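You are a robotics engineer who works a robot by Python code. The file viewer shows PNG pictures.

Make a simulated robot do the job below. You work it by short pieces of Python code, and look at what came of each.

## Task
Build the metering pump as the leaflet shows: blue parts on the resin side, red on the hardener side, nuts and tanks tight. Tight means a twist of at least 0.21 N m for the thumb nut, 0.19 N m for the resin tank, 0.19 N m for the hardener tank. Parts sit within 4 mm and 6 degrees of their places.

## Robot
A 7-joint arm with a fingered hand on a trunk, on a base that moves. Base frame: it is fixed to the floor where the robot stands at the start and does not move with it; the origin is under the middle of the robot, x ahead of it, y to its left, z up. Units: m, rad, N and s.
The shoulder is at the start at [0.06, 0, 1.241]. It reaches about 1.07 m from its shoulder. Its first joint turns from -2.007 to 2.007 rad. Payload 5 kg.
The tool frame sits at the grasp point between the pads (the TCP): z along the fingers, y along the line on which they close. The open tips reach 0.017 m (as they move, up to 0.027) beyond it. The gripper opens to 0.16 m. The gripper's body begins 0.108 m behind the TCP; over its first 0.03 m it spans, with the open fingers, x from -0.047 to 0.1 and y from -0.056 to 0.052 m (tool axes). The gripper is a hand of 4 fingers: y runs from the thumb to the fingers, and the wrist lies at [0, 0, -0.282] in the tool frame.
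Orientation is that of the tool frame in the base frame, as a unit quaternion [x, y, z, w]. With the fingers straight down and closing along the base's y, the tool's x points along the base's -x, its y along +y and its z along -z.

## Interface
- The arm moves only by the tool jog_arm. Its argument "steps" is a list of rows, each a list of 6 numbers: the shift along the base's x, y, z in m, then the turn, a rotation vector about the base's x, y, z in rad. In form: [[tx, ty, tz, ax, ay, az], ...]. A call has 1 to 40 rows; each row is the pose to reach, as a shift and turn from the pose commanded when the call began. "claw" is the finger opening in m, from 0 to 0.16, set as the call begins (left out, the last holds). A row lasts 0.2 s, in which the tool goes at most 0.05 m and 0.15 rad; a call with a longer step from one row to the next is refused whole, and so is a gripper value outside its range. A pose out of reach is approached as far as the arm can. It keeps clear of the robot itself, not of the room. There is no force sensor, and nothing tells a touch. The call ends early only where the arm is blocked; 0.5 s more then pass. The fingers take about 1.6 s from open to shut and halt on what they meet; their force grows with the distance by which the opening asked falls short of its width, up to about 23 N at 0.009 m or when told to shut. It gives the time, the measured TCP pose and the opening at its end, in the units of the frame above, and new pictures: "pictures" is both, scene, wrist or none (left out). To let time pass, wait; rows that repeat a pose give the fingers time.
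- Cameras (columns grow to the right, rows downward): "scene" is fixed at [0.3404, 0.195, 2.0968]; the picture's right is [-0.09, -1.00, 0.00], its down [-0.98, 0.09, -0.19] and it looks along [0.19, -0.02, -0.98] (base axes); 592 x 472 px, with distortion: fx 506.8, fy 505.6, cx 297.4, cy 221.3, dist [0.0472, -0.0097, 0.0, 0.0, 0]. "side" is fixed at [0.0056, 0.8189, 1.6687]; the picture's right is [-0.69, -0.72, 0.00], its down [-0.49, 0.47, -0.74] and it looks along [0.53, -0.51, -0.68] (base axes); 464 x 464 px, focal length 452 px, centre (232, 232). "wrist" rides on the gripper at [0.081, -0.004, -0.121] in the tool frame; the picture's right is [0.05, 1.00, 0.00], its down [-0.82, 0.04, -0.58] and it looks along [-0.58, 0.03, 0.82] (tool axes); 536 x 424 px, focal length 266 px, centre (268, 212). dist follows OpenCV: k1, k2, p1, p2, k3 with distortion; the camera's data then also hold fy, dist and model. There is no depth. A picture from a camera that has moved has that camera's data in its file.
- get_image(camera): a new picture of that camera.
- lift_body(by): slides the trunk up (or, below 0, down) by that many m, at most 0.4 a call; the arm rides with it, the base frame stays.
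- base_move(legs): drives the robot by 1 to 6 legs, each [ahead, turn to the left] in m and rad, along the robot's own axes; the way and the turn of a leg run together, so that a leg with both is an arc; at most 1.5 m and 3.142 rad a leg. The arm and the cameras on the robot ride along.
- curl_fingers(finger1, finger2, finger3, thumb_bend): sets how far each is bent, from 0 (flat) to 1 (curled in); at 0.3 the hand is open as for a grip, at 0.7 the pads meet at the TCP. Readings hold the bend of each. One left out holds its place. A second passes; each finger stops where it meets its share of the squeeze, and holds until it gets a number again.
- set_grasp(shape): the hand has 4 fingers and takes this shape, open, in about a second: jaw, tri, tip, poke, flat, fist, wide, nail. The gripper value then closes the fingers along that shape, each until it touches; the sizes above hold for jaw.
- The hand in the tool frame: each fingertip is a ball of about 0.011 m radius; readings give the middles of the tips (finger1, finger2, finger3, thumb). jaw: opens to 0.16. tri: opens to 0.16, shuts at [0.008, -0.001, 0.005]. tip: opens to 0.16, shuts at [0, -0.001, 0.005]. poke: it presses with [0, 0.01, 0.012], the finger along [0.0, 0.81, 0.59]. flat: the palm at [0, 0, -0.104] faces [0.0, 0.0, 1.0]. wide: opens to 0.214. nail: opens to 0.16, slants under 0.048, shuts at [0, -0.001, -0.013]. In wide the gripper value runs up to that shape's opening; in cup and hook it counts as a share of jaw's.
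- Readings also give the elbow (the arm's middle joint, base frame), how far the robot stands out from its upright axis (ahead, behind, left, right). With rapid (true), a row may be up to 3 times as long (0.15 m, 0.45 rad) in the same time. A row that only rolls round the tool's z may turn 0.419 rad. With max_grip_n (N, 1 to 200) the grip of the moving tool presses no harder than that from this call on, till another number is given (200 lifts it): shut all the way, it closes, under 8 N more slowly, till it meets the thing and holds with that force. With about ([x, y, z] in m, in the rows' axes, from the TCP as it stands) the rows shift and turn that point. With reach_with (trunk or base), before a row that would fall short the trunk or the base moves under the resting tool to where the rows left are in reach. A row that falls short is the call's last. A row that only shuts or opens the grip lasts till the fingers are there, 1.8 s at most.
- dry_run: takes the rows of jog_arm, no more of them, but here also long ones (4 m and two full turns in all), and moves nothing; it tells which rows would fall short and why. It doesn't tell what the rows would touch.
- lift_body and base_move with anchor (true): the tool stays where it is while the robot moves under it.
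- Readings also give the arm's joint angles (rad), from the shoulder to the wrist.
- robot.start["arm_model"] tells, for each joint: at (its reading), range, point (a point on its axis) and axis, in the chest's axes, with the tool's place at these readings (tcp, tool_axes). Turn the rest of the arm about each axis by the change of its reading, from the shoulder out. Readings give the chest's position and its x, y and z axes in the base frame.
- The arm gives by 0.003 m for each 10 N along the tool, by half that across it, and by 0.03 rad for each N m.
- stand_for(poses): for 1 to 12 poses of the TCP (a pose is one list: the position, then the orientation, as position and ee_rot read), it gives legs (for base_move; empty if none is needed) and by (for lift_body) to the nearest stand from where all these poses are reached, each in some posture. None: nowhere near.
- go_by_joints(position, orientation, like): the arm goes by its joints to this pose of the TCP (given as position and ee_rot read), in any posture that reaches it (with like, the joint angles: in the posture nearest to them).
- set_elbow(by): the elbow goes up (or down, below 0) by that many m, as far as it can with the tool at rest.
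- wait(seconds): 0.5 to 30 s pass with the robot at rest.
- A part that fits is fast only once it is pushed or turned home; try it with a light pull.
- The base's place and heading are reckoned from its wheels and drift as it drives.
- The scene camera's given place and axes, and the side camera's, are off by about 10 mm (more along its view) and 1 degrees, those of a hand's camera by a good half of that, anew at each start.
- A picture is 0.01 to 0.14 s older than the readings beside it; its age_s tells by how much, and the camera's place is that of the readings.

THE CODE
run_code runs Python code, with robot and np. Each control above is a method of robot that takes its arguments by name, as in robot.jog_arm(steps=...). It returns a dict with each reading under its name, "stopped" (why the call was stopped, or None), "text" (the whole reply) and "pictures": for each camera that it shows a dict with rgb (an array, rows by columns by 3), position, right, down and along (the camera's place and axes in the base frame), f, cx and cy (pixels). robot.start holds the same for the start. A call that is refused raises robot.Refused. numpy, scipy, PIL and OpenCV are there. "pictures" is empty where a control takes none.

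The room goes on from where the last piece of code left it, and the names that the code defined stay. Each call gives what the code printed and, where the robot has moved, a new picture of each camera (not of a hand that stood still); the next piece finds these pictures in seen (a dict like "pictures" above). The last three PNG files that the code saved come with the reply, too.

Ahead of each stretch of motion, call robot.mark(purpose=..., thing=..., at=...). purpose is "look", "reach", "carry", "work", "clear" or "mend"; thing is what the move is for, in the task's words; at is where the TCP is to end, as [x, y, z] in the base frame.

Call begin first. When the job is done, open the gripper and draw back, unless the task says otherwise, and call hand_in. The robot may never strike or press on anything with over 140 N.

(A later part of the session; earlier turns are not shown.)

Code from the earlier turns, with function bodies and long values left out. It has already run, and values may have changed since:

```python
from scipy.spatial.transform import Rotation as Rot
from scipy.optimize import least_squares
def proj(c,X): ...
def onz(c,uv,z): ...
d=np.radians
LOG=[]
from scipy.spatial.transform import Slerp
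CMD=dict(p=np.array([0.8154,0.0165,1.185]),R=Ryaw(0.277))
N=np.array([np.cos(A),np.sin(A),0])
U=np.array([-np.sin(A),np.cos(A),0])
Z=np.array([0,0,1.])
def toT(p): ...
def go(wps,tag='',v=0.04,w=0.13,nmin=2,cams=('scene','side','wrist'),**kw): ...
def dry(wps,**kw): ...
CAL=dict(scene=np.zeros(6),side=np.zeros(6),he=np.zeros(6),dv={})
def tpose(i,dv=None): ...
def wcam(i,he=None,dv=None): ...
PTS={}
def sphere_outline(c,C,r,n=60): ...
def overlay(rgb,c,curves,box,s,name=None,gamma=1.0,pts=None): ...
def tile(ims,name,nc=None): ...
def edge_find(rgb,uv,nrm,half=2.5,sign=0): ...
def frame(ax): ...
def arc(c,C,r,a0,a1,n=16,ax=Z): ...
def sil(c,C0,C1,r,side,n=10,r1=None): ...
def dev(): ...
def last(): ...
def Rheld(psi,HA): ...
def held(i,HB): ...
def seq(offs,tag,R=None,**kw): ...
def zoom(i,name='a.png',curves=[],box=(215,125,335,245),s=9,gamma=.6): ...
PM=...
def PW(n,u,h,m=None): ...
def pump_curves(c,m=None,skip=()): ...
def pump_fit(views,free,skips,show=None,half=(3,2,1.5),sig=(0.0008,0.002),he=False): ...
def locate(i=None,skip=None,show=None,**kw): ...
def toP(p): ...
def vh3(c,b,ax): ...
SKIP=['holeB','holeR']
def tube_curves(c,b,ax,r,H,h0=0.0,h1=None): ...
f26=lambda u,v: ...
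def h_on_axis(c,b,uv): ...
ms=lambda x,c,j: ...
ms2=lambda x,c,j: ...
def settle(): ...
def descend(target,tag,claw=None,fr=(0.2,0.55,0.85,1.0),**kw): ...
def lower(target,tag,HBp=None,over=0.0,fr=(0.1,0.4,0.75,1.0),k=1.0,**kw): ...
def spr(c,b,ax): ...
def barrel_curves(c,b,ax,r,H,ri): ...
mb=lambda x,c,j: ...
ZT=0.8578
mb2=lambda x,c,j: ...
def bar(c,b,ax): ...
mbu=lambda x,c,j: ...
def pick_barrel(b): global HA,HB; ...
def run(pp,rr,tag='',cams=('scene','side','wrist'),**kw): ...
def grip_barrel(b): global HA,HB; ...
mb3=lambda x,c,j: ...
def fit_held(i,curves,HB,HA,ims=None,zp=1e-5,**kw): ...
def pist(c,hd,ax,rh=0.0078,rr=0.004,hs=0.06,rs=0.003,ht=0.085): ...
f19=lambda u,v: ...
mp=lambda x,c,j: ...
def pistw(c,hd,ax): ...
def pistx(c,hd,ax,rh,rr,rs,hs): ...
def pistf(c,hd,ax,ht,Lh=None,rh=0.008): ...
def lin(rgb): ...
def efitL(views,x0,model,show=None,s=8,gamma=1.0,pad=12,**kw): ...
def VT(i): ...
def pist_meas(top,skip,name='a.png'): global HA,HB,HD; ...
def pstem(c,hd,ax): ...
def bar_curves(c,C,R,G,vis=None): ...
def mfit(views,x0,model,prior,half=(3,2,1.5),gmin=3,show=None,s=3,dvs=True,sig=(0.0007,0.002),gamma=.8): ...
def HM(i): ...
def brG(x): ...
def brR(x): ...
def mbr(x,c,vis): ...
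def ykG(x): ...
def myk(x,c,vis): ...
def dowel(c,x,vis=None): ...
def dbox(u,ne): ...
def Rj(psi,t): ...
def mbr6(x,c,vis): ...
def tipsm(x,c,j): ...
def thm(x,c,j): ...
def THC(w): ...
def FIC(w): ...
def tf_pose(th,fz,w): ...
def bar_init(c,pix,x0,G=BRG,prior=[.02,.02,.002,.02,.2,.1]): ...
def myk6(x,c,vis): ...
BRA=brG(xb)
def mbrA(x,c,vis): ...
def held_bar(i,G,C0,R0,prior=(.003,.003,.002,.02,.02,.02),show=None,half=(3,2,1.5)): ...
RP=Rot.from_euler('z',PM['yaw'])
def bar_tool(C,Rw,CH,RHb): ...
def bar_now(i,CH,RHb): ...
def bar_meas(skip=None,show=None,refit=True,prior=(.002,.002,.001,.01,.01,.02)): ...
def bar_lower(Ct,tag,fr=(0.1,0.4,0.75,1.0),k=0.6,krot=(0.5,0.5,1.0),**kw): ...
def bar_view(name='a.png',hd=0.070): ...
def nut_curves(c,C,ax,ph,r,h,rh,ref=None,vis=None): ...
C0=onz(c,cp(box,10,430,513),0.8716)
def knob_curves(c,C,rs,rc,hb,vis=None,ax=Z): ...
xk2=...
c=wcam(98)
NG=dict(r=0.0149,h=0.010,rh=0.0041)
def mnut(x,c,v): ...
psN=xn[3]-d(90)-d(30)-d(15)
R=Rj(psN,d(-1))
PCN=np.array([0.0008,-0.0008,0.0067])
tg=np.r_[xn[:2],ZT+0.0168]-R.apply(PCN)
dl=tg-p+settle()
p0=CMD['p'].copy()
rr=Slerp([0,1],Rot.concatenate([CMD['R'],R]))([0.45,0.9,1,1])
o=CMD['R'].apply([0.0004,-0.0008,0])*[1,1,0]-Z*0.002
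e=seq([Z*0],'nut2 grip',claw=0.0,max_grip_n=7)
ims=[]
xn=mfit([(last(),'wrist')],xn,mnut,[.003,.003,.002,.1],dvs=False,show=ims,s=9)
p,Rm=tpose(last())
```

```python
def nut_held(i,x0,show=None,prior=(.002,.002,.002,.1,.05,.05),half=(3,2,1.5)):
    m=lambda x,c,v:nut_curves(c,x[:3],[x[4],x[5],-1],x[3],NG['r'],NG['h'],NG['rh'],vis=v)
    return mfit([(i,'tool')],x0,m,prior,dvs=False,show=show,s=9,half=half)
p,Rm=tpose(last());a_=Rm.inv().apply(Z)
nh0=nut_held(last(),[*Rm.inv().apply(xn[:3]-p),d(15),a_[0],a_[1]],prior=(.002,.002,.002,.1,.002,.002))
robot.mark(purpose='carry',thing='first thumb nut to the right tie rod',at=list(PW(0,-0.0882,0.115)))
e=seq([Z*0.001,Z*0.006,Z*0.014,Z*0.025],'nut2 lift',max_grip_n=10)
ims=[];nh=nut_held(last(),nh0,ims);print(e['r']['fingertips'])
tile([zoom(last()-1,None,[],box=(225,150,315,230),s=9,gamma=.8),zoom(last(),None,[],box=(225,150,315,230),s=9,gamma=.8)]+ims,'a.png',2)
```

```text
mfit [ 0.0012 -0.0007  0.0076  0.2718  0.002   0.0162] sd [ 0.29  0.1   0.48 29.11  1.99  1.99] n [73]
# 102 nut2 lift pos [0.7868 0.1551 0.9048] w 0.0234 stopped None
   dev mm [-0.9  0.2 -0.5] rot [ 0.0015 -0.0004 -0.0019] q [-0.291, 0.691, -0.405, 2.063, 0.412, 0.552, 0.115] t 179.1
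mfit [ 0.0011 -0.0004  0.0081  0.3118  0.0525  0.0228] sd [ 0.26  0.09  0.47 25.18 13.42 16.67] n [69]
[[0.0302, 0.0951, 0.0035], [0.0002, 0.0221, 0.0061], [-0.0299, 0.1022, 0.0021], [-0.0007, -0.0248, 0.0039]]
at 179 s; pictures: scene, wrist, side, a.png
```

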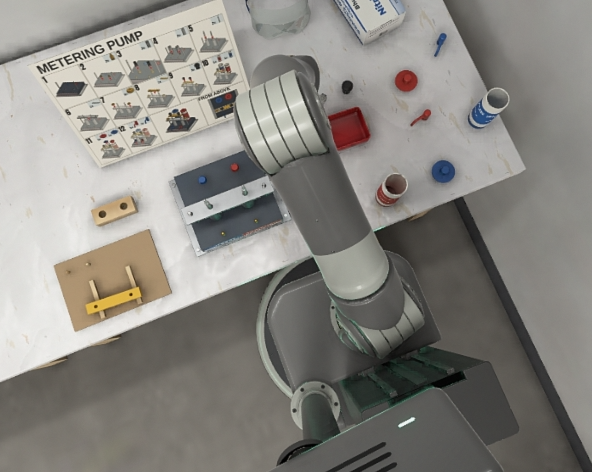

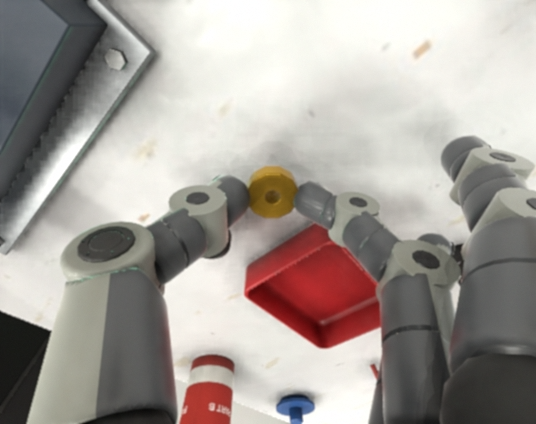

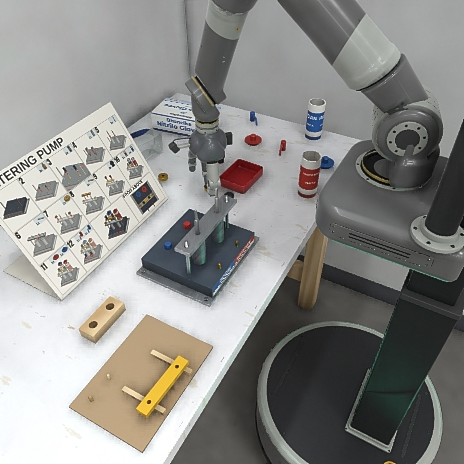

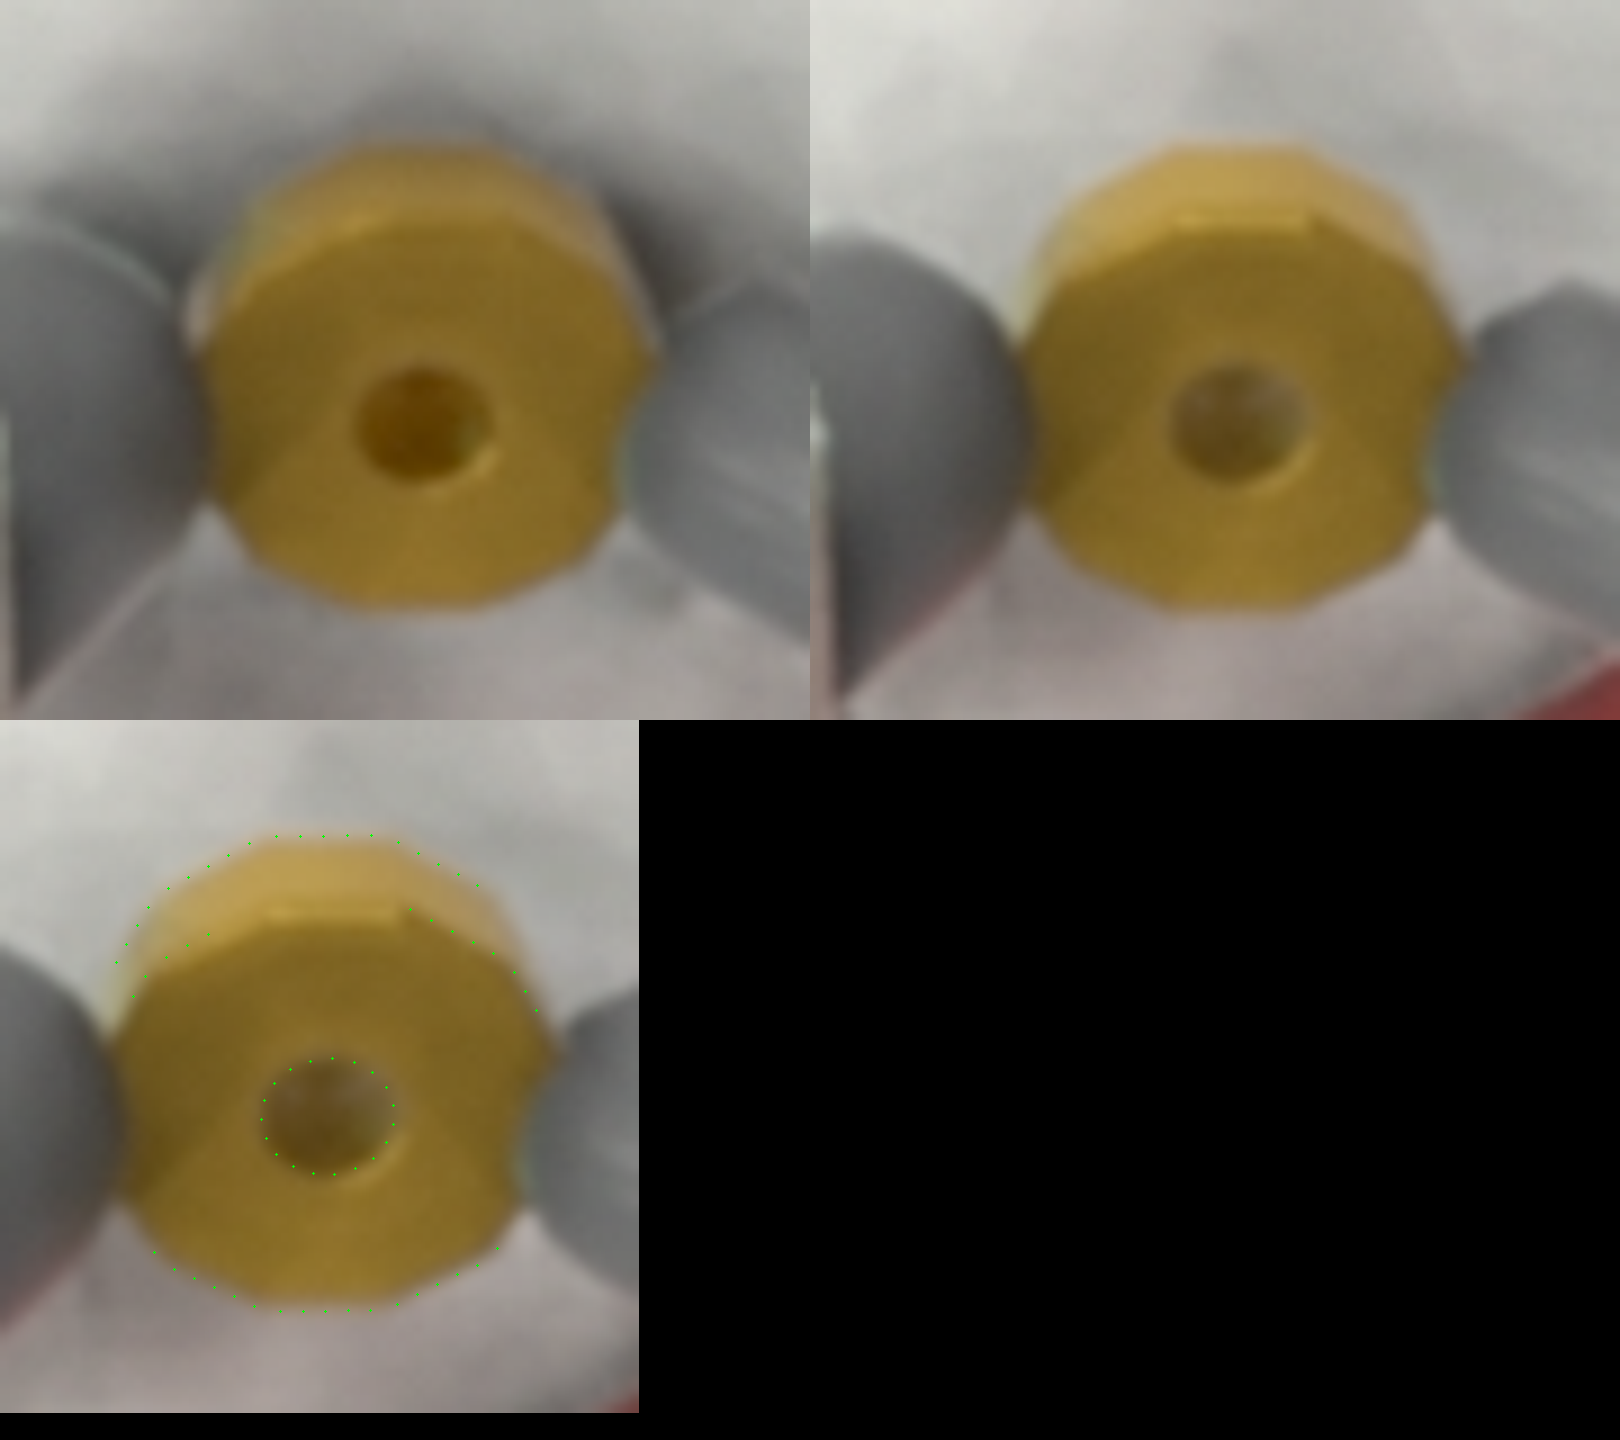

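```python
NH=np.array([0.0012,-0.0004,0.0078]);NA=frame([0.015,0.018,-1])
PS0=PM['yaw']-d(90)
R=Rheld(PS0+d(58),NA);RODR=PW(0,-PM['rs'],0);RODB=PW(0,PM['rs'],0)
tgt=RODR+Z*0.1218-R.apply(NH);p0=CMD['p'].copy()
sl=Slerp([0,1],Rot.concatenate([CMD['R'],R]))
wps=[(p0+Z*0.08+(tgt-p0)*[.12,.12,0],sl(0.3)),(tgt+Z*0.02+(p0-tgt)*[.3,.3,0],sl(0.72)),(tgt+Z*0.008,R),(tgt,R)]
dry(wps)
e=go(wps,'nut over R')
ims=[];nh=nut_held(last(),nh,ims)
sh=[];locate(skip=SKIP+['rodB','thrB','rodR','thrR'],show=sh)
i=last();print('nut top',(1000*toP(held(i,nh[:3]))).round(1))
tile(ims+sh,'a.png')
```

```text
17 every row is in reach
fingertips at the last pose, as now bent (base frame): [[0.624, 0.338, 1.024], [0.634, 0.26, 1.02], [0.684, 0.329, 1.025], [0.622, 0.214, 1.021]]
# 103 nut over R pos [0.6289 0.2395 1.0243] w 0.0233 stopped None
   dev mm [-0.4  0.1 -2. ] rot [0.0024 0.0012 0.0001] q [-0.346, 0.176, -0.096, 2.393, -0.091, 0.663, -1.019] t 182.9
mfit [ 0.0024 -0.0004  0.0064  0.3181  0.0373  0.0226] sd [ 0.29  0.08  0.51 22.85 10.31 14.93] n [74]
loc 103 dv [ 0.3  0.2 -0.5  0.1  0.4  0.5] n 86 med 0.18
nut top [ -0.4 -86.8 120.7]
at 183 s; pictures: scene, wrist, side, a.png
```

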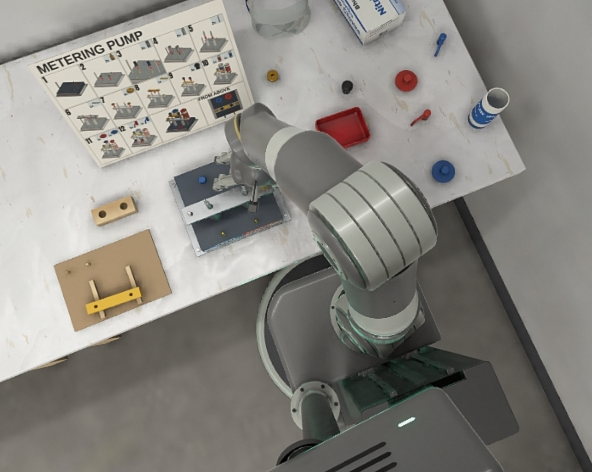

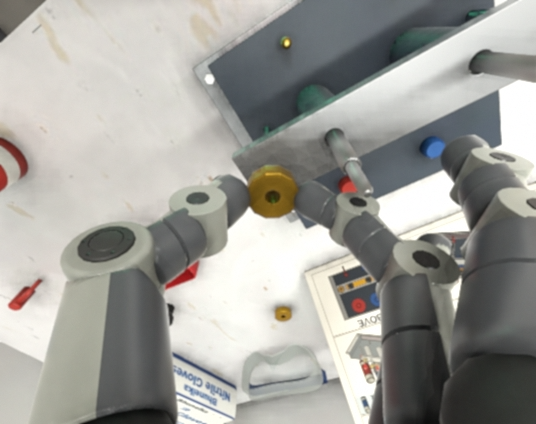

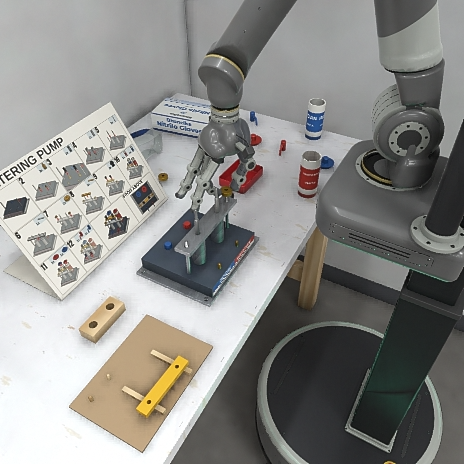

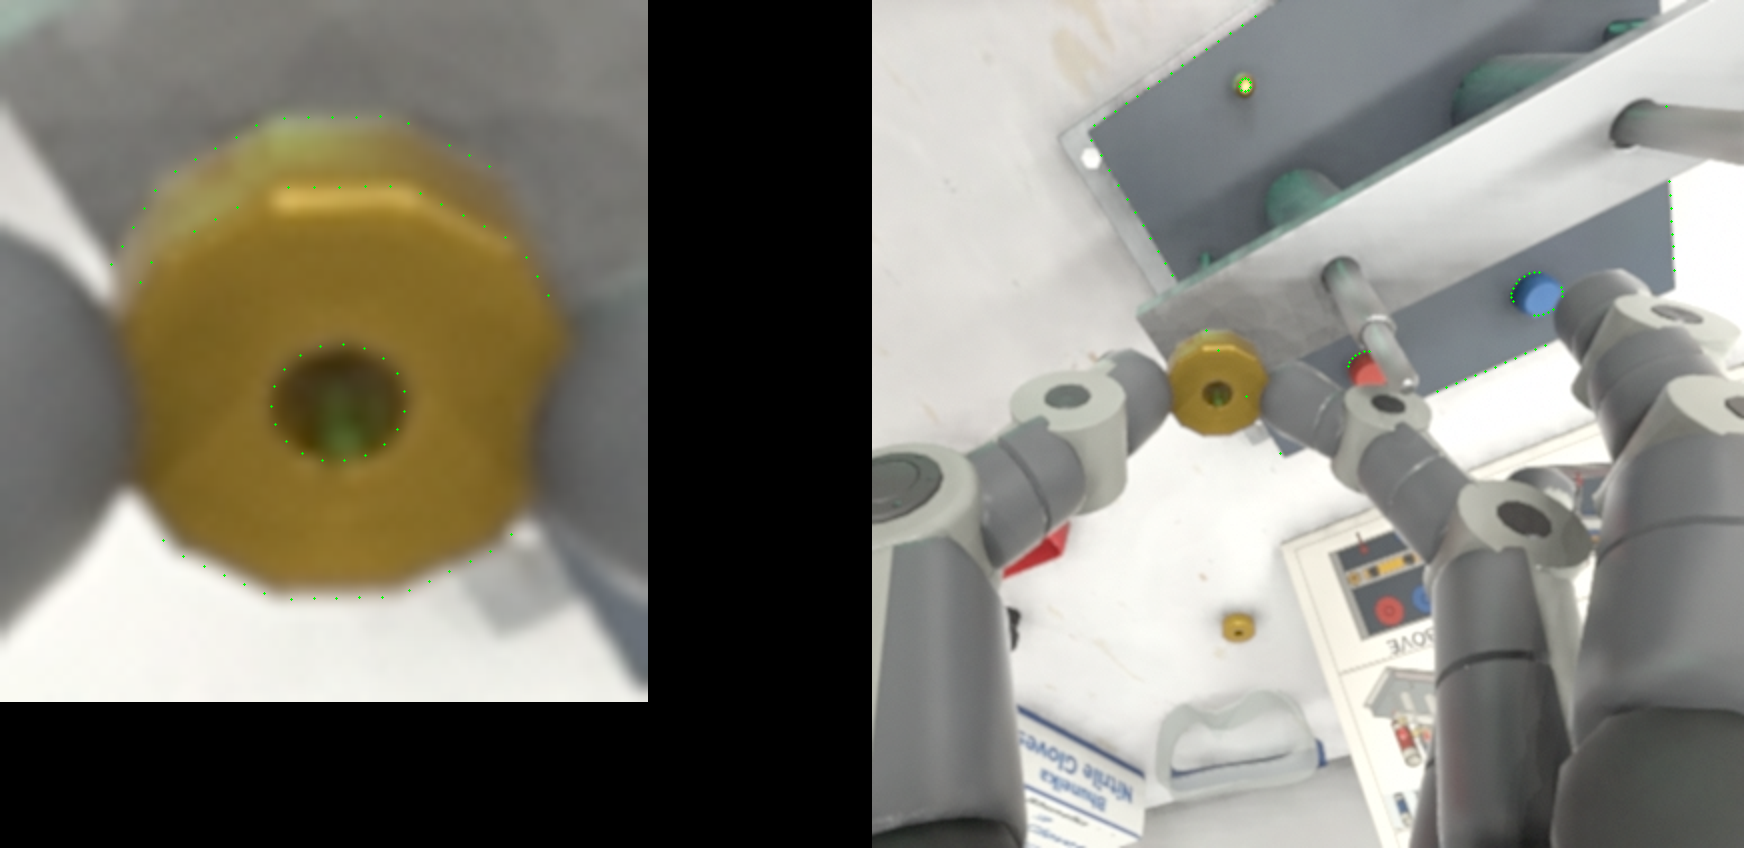

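```python
OCC=dict(box=[((0,0,0.0795),(0.021,0.106,0.006))],cyl=[((0,0.042),0.017,0,0.075),((0,-0.042),0.017,0,0.075),((0,0.042),0.006,0.08,0.155),((0,-0.042),0.006,0.08,0.155),((0,0.0882),0.0045,0,0.102),((0,-0.0882),0.0045,0,0.102)])
def toPv(X): return RP.inv().apply(np.atleast_2d(X)-PW(0,0,0))
def hidden(c,X,skipbox=(),extra=(),t0=0.004):
    A_=toPv(X);B_=toPv(c['position'])[0];D_=B_-A_;Ln=np.linalg.norm(D_,axis=1)[:,None];D_/=Ln
    ts=np.arange(t0,0.22,0.002);Q=A_[:,None,:]+ts[None,:,None]*D_[:,None,:];ok=ts[None,:]<Ln-0.02;h=np.zeros(Q.shape[:2],bool)
    for j,(cn,hf) in enumerate(OCC['box']):
        if j not in skipbox: h|=(np.abs(Q-cn)<hf).all(2)
    for cn,r,z0,z1 in list(OCC['cyl'])+list(extra): h|=(np.linalg.norm(Q[...,:2]-cn,axis=2)<r)&(Q[...,2]>z0)&(Q[...,2]<z1)
    return (h&ok).any(1)
BRP=np.array([0,0,0.0848,0.0]);SK4=SKIP+['rodB','thrB','rodR','thrR']
def loc2(i=None,extra=(),free=False,show=None,skip=None,mask=None,half=(3,2,1.5),quiet=False):
    i=last() if i is None else i;rgb=LOG[i]['pics']['wrist']['rgb'];M=HM(i) if mask is None else HM(i)|mask
    skip=SK4 if skip is None else skip
    def curves(c,b,vis=None):
        bc=bar_curves(c,PW(*b[:3]),RP*Rot.from_euler('z',b[3]),BRA,vis);return list(pump_curves(c,PM,skip).values()),{k:v for k,v in bc.items() if k[0]!='h'}
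    x=np.r_[CAL['dv'].get(i,np.zeros(6)),BRP];b0=BRP.copy()
    for h in half:
        c=wcam(i,None,x[:6]);pc,bc=curves(c,x[6:]);ks=list(bc);cv=pc+list(bc.values());uvs=[];ns=[]
        for q in cv:
            uv=proj(c,q);t=np.gradient(uv,axis=0);t/=np.linalg.norm(t,axis=1)[:,None]+1e-12;uvs.append(uv);ns.append(np.c_[t[:,1],-t[:,0]])
        uv=np.vstack(uvs);nr=np.vstack(ns);X=np.vstack(cv)
        ok=(uv[:,0]>5)&(uv[:,0]<530)&(uv[:,1]>5)&(uv[:,1]<418)&((X-c['position'])@c['along']>0.02);uv[~ok]=50
        ok&=~M[uv[:,1].astype(int),uv[:,0].astype(int)]&~np.r_[hidden(c,np.vstack(pc),extra=extra),hidden(c,np.vstack(list(bc.values())),(0,),extra)]
        npc=len(np.vstack(pc));e1,g1=edge_find(rgb,uv[:npc],nr[:npc],h);e2,g2=edge_find(lin(rgb),uv[npc:],nr[npc:],h);ep=np.vstack([e1,e2]);ok&=np.r_[g1>7,g2>4]
        def f(x):
            c=wcam(i,None,x[:6]);pc,bc=curves(c,x[6:],ks);X=np.vstack(pc+list(bc.values()))[ok];r=((proj(c,X)-ep[ok])*nr[ok]).sum(1)/0.3
            return np.r_[np.sign(r)*np.sqrt(np.log1p(r*r))*0.6,x[:6]/np.r_[[0.0008]*3,[0.002]*3],(x[6:]-b0)/(np.array([.001,.001,.001,.01]) if free else np.array([.0002,.0002,.0002,.002]))]
        so=least_squares(f,x,x_scale=0.001,max_nfev=20);x=so.x
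    CAL['dv'][i]=x[:6].copy()
    if not quiet: print('loc2',i,'dv',(1000*x[:6]).round(1),'bridge',(1000*x[6:]).round(1),'n',ok[:npc].sum(),ok[npc:].sum())
    if show is not None:
        c=wcam(i);pc,bc=curves(c,x[6:],ks);show.append(overlay(rgb,c,[np.vstack(pc+list(bc.values()))[ok]],(0,0,536,424),2,gamma=.8))
    return x[6:]
sh=[]
b1=loc2(97,free=True,show=sh);b2=loc2(103,free=True,show=sh,extra=[((0,-0.088),0.017,0.106,0.122)])
nh=nut_held(103,[0.0013,-0.0004,0.0078,0.3,0.02,0.02],prior=(.002,.002,.0002,.1,.03,.03))
print('nut top',(1000*toP(held(103,nh[:3]))).round(1));sh[1].save('a.png')
```

```text
loc2 97 dv [-0.  -0.3 -0.3  0.4  1.2 -0.5] bridge [ 0.2  0.  85.7  2.5] n 147 88
loc2 103 dv [ 0.2  0.2 -0.6  0.3  0.   0.5] bridge [ 0.  -0.4 86.1  1.7] n 78 110
mfit [ 0.0016 -0.0004  0.0077  0.3093  0.0521  0.0242] sd [ 0.12  0.09  0.19 26.36  9.07 15.61] n [73]
nut top [  0.2 -87.1 119.3]
at 183 s; pictures: a.png
```

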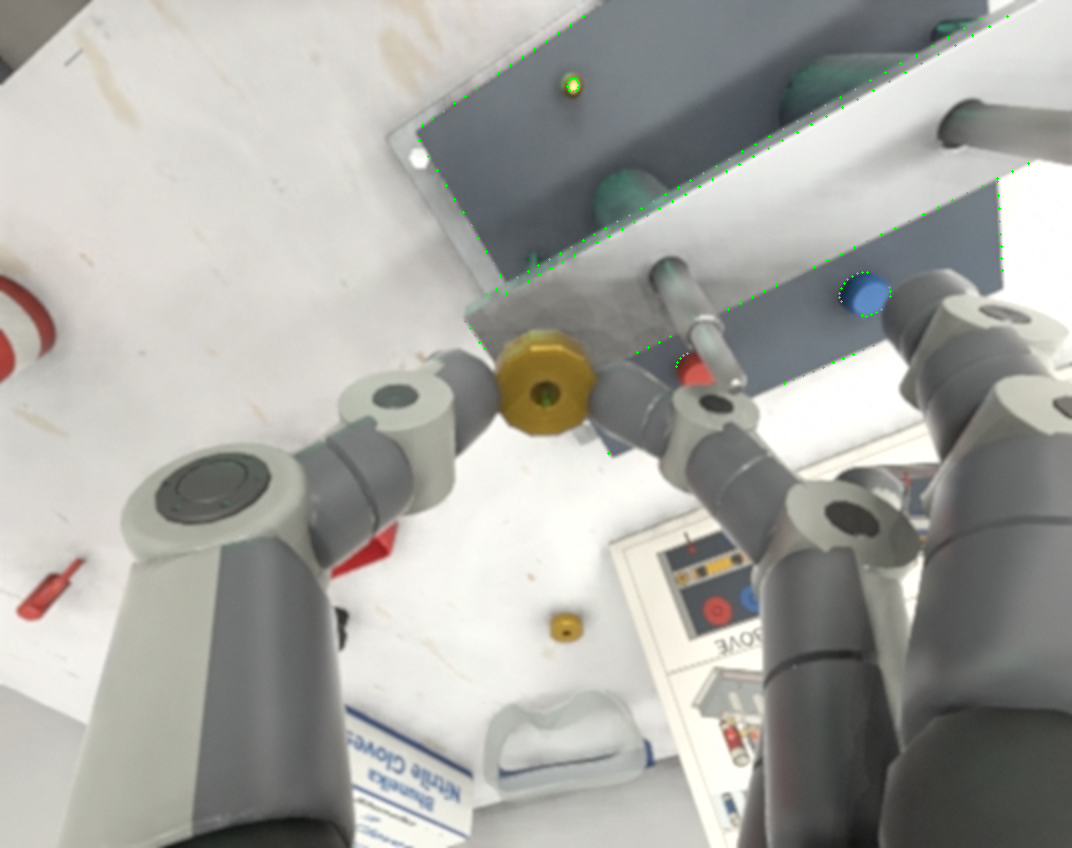

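```python
BRP=np.array([0.0001,-0.0002,0.0858,0.002])
nb=nut_held(101,[0.0012,-0.0007,0.0076,0.27,0.02,0.02],prior=(.002,.002,.0002,.1,.03,.03));nb2=nut_held(100,[0.0015,-0.0008,0.0073,0.27,0.02,0.02],prior=(.002,.002,.0002,.1,.03,.03))
NH=nh[:3].copy();NA=frame([0.002+nh[4]-nb[4],0.016+nh[5]-nb[5],-1]);print('axis in tool',NA,'world',toT(tpose(103)[1].apply(NA)))
NHB=NH-NA*0.0145
print('hub',(1000*toP(held(103,NHB))).round(1))
e=lower(RODR+Z*0.1012,'nut near',HBp=NHB,fr=(0.1,0.5,1.0),k=0.5)
def nut_meas(rod,show=None,top=0.116):
    global nh,NH,NHB
    i=last();ru=toP(rod)[1];loc2(extra=[((0,ru),0.017,top-0.014,top+0.002)])
    nh=nut_held(i,nh,show,prior=(.002,.002,.0002,.1,.02,.02));NH=nh[:3].copy();NHB=NH-NA*0.0145
    print('nut top',(1000*(toP(held(i,NH))-toP(rod))).round(1),'hub',(1000*(toP(held(i,NHB))-toP(rod))).round(1),'dev',(1000*dev()).round(1),'w',LOG[i]['r']['width'])
ims=[];nut_meas(RODR,ims);tile(ims,'a.png')
```

```text
mfit [ 0.0013 -0.0006  0.0076  0.2697  0.0283  0.0289] sd [ 0.13  0.11  0.19 29.67 12.08 18.13] n [70]
mfit [ 0.0016 -0.0008  0.0073  0.2625  0.0266  0.0057] sd [ 0.13  0.08  0.18 23.58 11.86 16.1 ] n [84]
axis in tool [ 0.0258  0.0113 -0.9996] world [-0.011  -0.0026  0.9999]
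hub [  0.3 -87.1 104.8]
# 104 nut near pos [0.6289 0.2385 1.0197] w 0.0233 stopped None
   dev mm [-0.7  0.  -2.4] rot [ 0.0029  0.0052 -0.0038] q [-0.34, 0.185, -0.096, 2.398, -0.082, 0.649, -1.023] t 184.0
loc2 104 dv [ 0.7  0.2 -0.9 -0.2 -1.4  1.3] bridge [ 0.1 -0.3 85.9  1.5] n 71 105
mfit [ 0.0017 -0.0004  0.0075  0.3241  0.0514  0.025 ] sd [ 0.12  0.09  0.19 23.71  8.38 13.23] n [73]
nut top [  0.2  -0.6 115.7] hub [  0.3  -0.5 101.2] dev [ 0.6  0.3 -2.2] w 0.0233
at 184 s; pictures: scene, wrist, side, a.png
```

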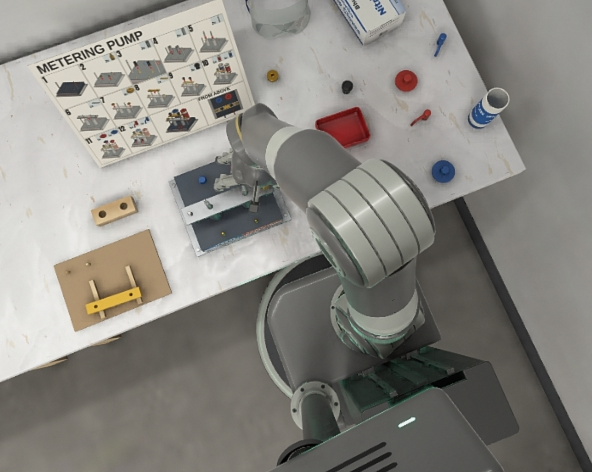

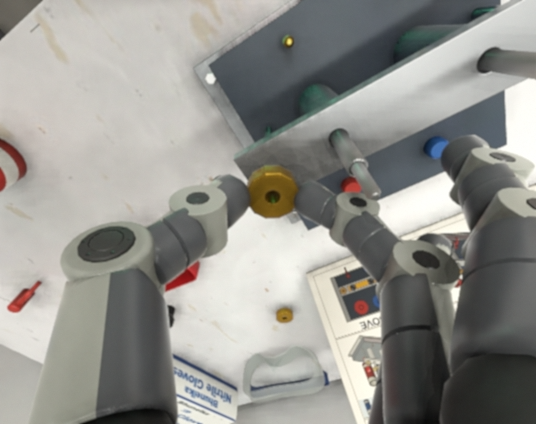

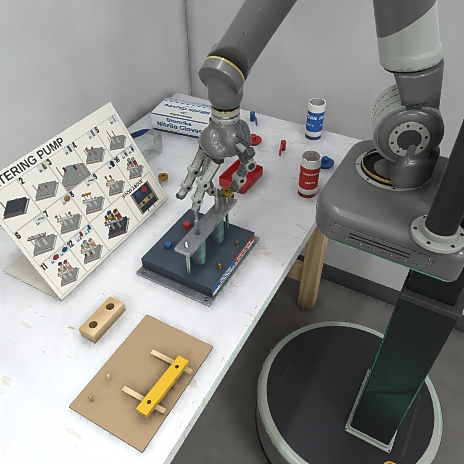

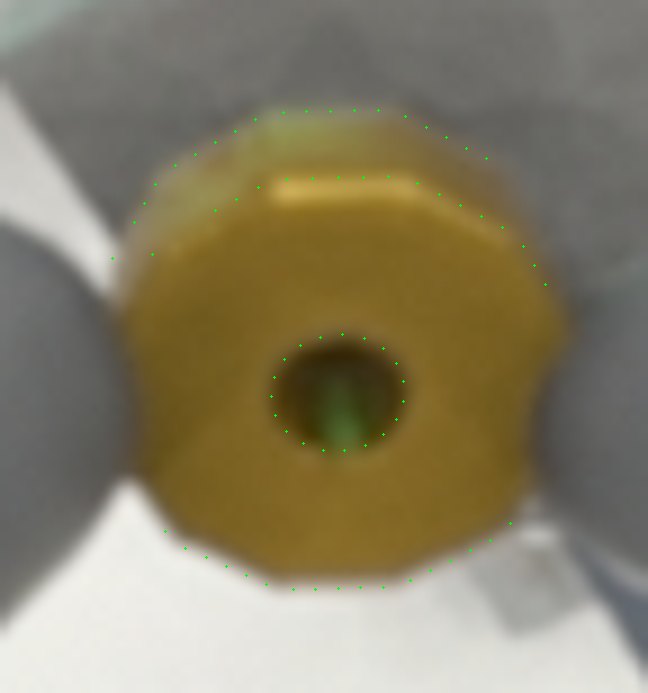

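```python
o=-0.0003*N+0.0005*U
e=seq([o,o-Z*0.002,o-Z*0.004],'nut on')
ims=[];nut_meas(RODR,ims,0.112);tile(ims,'a.png')
```

```text
# 105 nut on pos [0.6291 0.2393 1.0176] w 0.0233 stopped None
   dev mm [-0.1  0.4 -0.5] rot [ 0.0026  0.0032 -0.0039] q [-0.339, 0.194, -0.096, 2.4, -0.075, 0.635, -1.023] t 184.8
loc2 105 dv [ 0.6  0.4 -1.   0.4 -0.4  1.4] bridge [ 0.1 -0.2 85.9  1.5] n 70 106
mfit [ 0.0018 -0.0003  0.0074  0.3239  0.0382  0.0236] sd [ 0.12  0.09  0.19 25.34  9.16 13.3 ] n [71]
nut top [ -0.2  -0.3 111.9] hub [-0.  -0.3 97.4] dev [ 0.6 -0.1 -2. ] w 0.0233
at 185 s; pictures: scene, wrist, side, a.png
```

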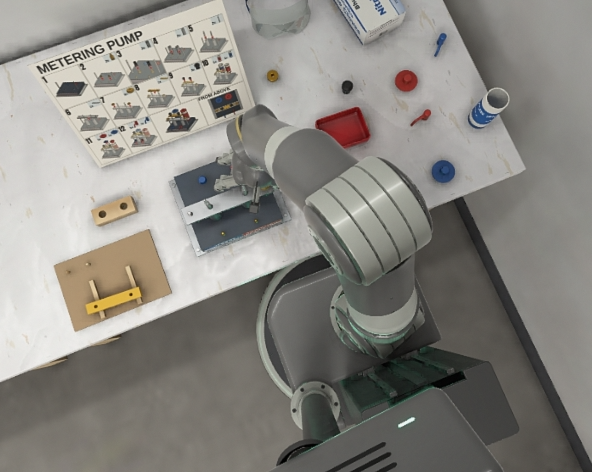

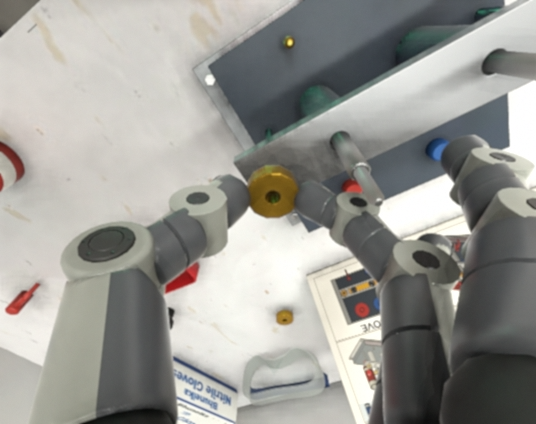

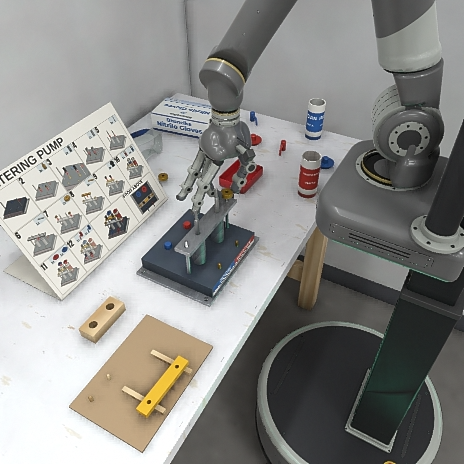

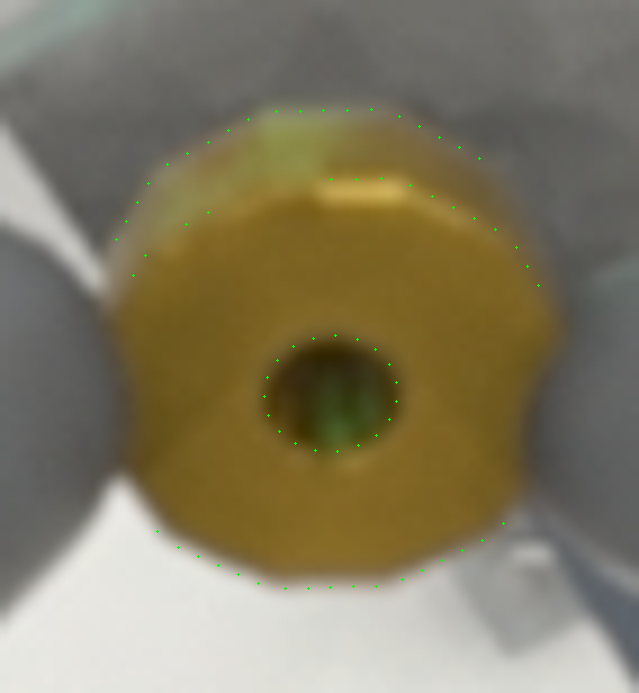

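```python
o=0.0002*U
e=seq([o-Z*0.002,o-Z*0.004],'nut on2')
ims=[];nut_meas(RODR,ims,0.108);tile(ims,'a.png')
```

```text
# 106 nut on2 pos [0.6288 0.2397 1.012 ] w 0.0235 stopped None
   dev mm [-0.3  0.7 -2.1] rot [ 0.0026  0.0032 -0.0039] q [-0.339, 0.204, -0.093, 2.403, -0.07, 0.621, -1.019] t 185.4
loc2 106 dv [ 0.4 -0.1 -0.7 -0.3 -0.4  1.9] bridge [ 0.1 -0.2 85.9  1.1] n 70 103
mfit [ 0.0018 -0.0003  0.0073  0.3186  0.0696  0.0233] sd [ 0.12  0.09  0.19 24.57  9.39 13.85] n [73]
nut top [ -1.1   0.3 108.3] hub [-0.9  0.3 93.8] dev [-0.3  0.  -1.8] w 0.0235
at 185 s; pictures: scene, wrist, side, a.png
```

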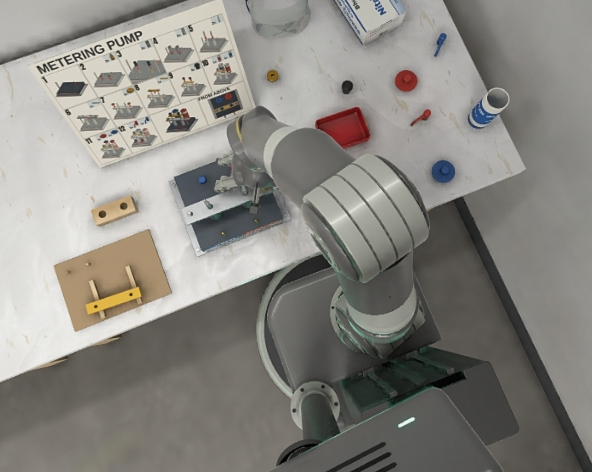

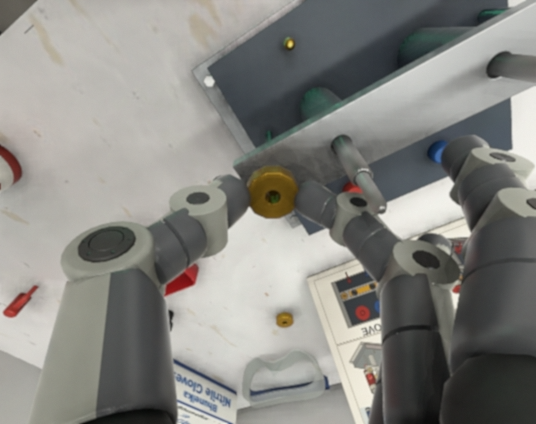

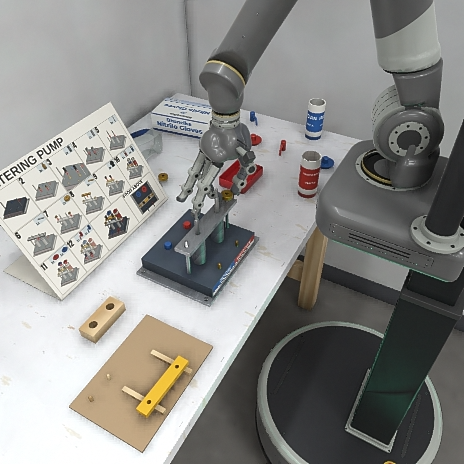

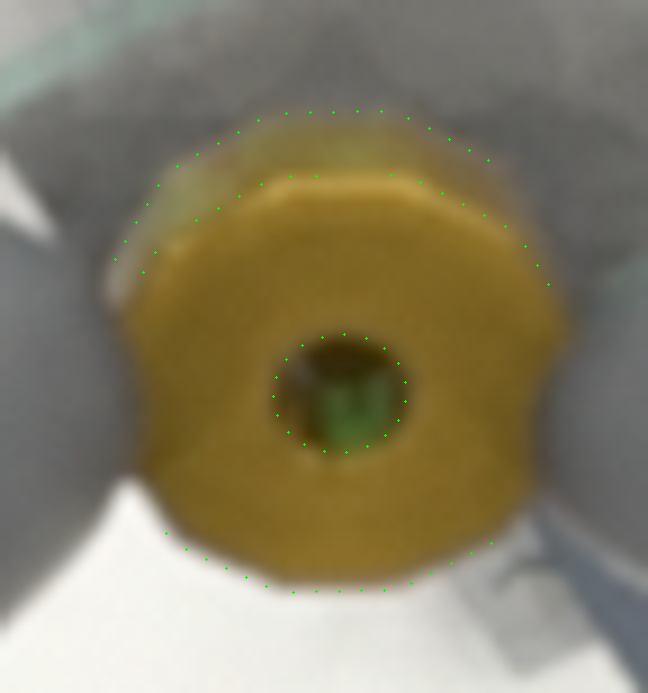

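```python
o=0.0007*N-0.0002*U
e=seq([o-Z*0.002,o-Z*0.004],'nut on3')
ims=[];nut_meas(RODR,ims,0.104);tile(ims,'a.png')
```

```text
# 107 nut on3 pos [0.6292 0.2384 1.0088] w 0.023 stopped None
   dev mm [-0.7 -0.7 -1.3] rot [ 0.0026  0.0032 -0.0039] q [-0.335, 0.213, -0.093, 2.403, -0.061, 0.609, -1.023] t 186.3
loc2 107 dv [ 0.4  1.2  0.1  0.9 -0.5  1.7] bridge [ 0.1 -0.3 85.9  1.5] n 68 98
mfit [0.002  0.0001 0.0073 0.3079 0.0423 0.03  ] sd [ 0.12  0.09  0.19 23.29  8.26 13.04] n [75]
nut top [ -0.1   0.3 104.7] hub [ 0.1  0.4 90.2] dev [-0.  -0.1 -1.5] w 0.023
at 186 s; pictures: scene, wrist, side, a.png
```

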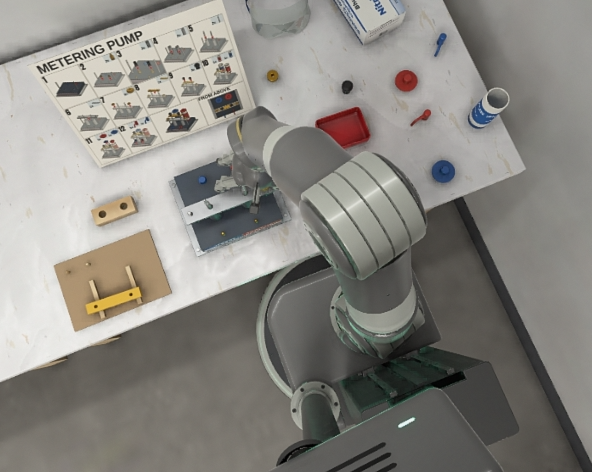

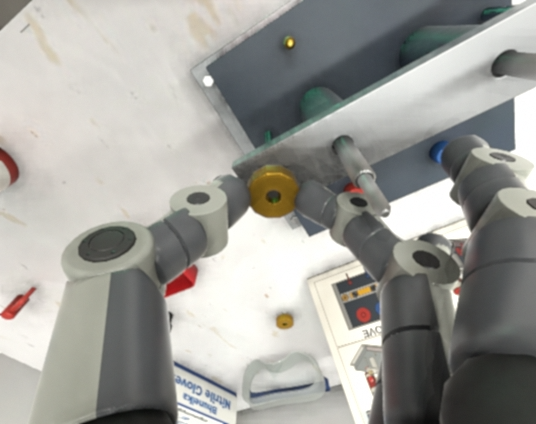

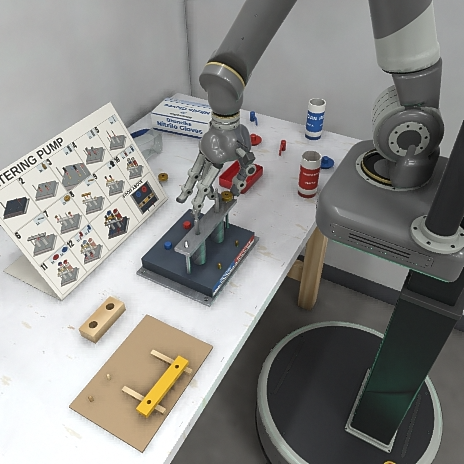

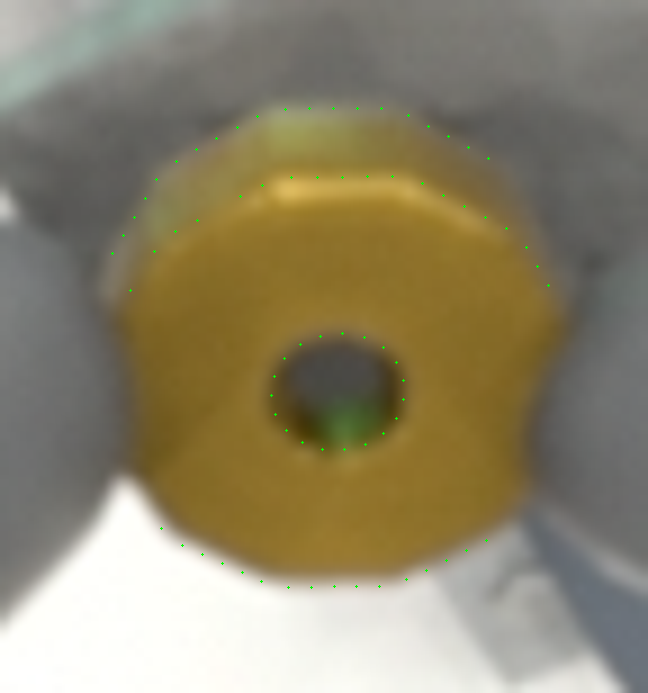

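```python
o=-0.0003*U
e=seq([o-Z*0.0015,o-Z*0.003],'nut on4')
ims=[];nut_meas(RODR,ims,0.102);tile(ims,'a.png')
```

```text
# 108 nut on4 pos [0.6292 0.2396 1.0087] w 0.023 stopped None
   dev mm [-0.7  0.8  1.6] rot [ 0.0061 -0.0013 -0.0059] q [-0.333, 0.215, -0.091, 2.407, -0.059, 0.602, -1.021] t 187.0
loc2 108 dv [-0.7  0.2 -0.9 -0.2  0.6  2.5] bridge [ 0.1 -0.2 85.9  1.4] n 67 98
mfit [0.0013 0.0003 0.0071 0.312  0.0476 0.0345] sd [ 0.13  0.1   0.19 26.92  8.93 14.07] n [68]
nut top [  0.3   0.3 104.1] hub [ 0.5  0.3 89.6] dev [-0.4  0.3  0.8] w 0.023
at 187 s; pictures: scene, wrist, side, a.png
```

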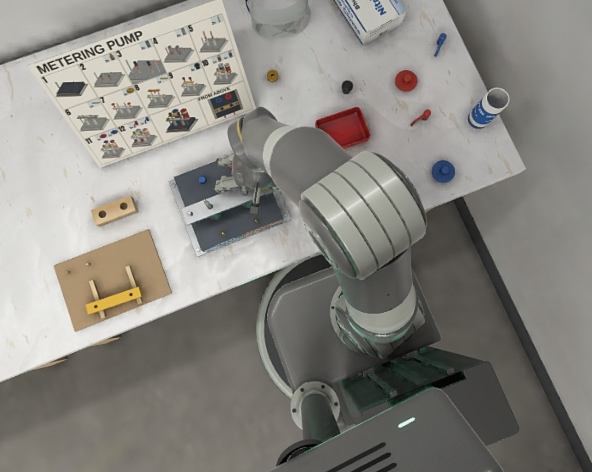

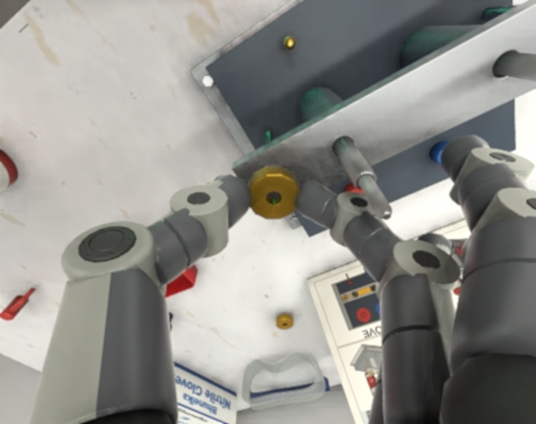

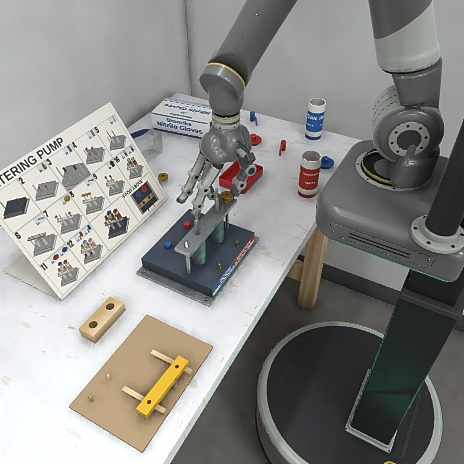

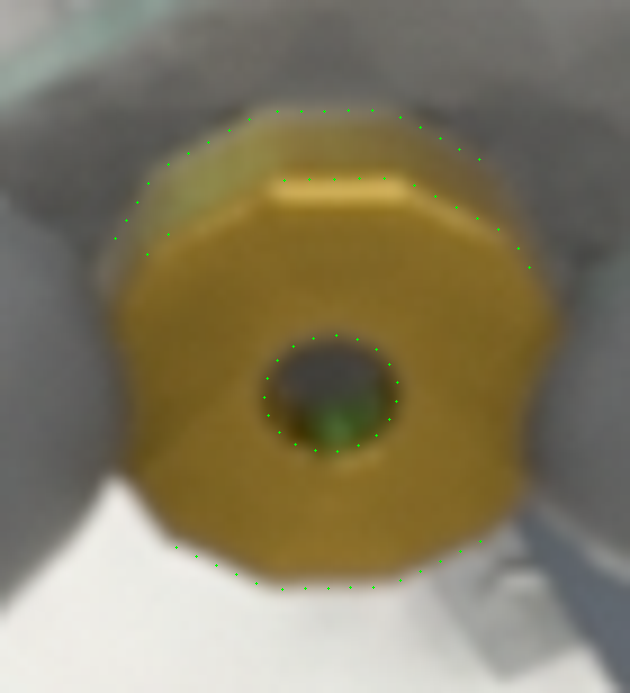

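```python
def turn(ang,cen,tag,dz=0.0,shift=np.zeros(3),step=0.146,**kw):
    """turn about the vertical through the tool point cen"""
    n=max(1,int(np.ceil(abs(ang)/step)));p0=CMD['p'].copy();R0_=CMD['R'];A_=p0+R0_.apply(cen);f=np.arange(1,n+1)/n
    rr=Rot.concatenate([Rot.from_euler('z',ang*t)*R0_ for t in f]);pp=np.array([A_-r.apply(cen)+Z*dz*t+np.array(shift)*min(1,3*t) for r,t in zip(rr,f)])
    return run(pp,rr,tag,**kw)
def psi_of(i):
    v=tpose(i)[1].apply([0,1,0]);return np.arctan2(v[1],v[0])-np.pi/2
def nut_world(i,rod,h0,ph0,show=None):
    """height and phase of a nut that sits on a rod"""
    x=mfit([(i,'wrist')],[*(rod+Z*h0),ph0],mnut,[.0003,.0003,.003,.3],dvs=False,show=show,s=9,half=(3,2,1.5))
    print('   nut h %.1f off'%(1000*toP(x[:3])[2]),(1000*toT(x[:3]-rod))[:2].round(1),'phase %.1f'%(np.degrees(x[3])%30));return x
robot.mark(purpose='work',thing='first thumb nut: screw it down',at=list(CMD['p']))
NC=np.array([0.0015,0.0,0.0073])
e=turn(-d(116),NC,'nutR turn1',dz=0.0003,max_grip_n=14)
ims=[];nut_meas(RODR,ims,0.103);tile(ims,'a.png');print(np.degrees(psi_of(last())-PS0),e['r']['fingertips'])
```

```text
# 109 nutR turn1 pos [0.6271 0.2384 1.0076] w 0.0228 stopped None
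   dev mm [-0.2  0.2  0.2] rot [0.0086 0.0008 0.0024] q [-0.778, 0.23, -0.531, 2.428, 0.077, 0.585, 0.908] t 190.1
loc2 109 dv [-0.8  0.   1.   1.1 -1.6  1.4] bridge [ 0.4 -0.3 85.6  0.6] n 46 79
mfit [ 0.0018 -0.0006  0.007   0.3638  0.0433  0.0203] sd [ 0.13  0.09  0.19 26.54  8.72 13.08] n [68]
nut top [ -0.7   0.5 104.7] hub [-0.7  0.4 90.2] dev [-1.  -0.2  1. ] w 0.0228
-57.86099027848187 [[0.0302, 0.0951, 0.0035], [-0.0001, 0.0206, 0.0054], [-0.0298, 0.1023, 0.0024], [0.0005, -0.0251, 0.0039]]
at 190 s; pictures: scene, wrist, side, a.png
```

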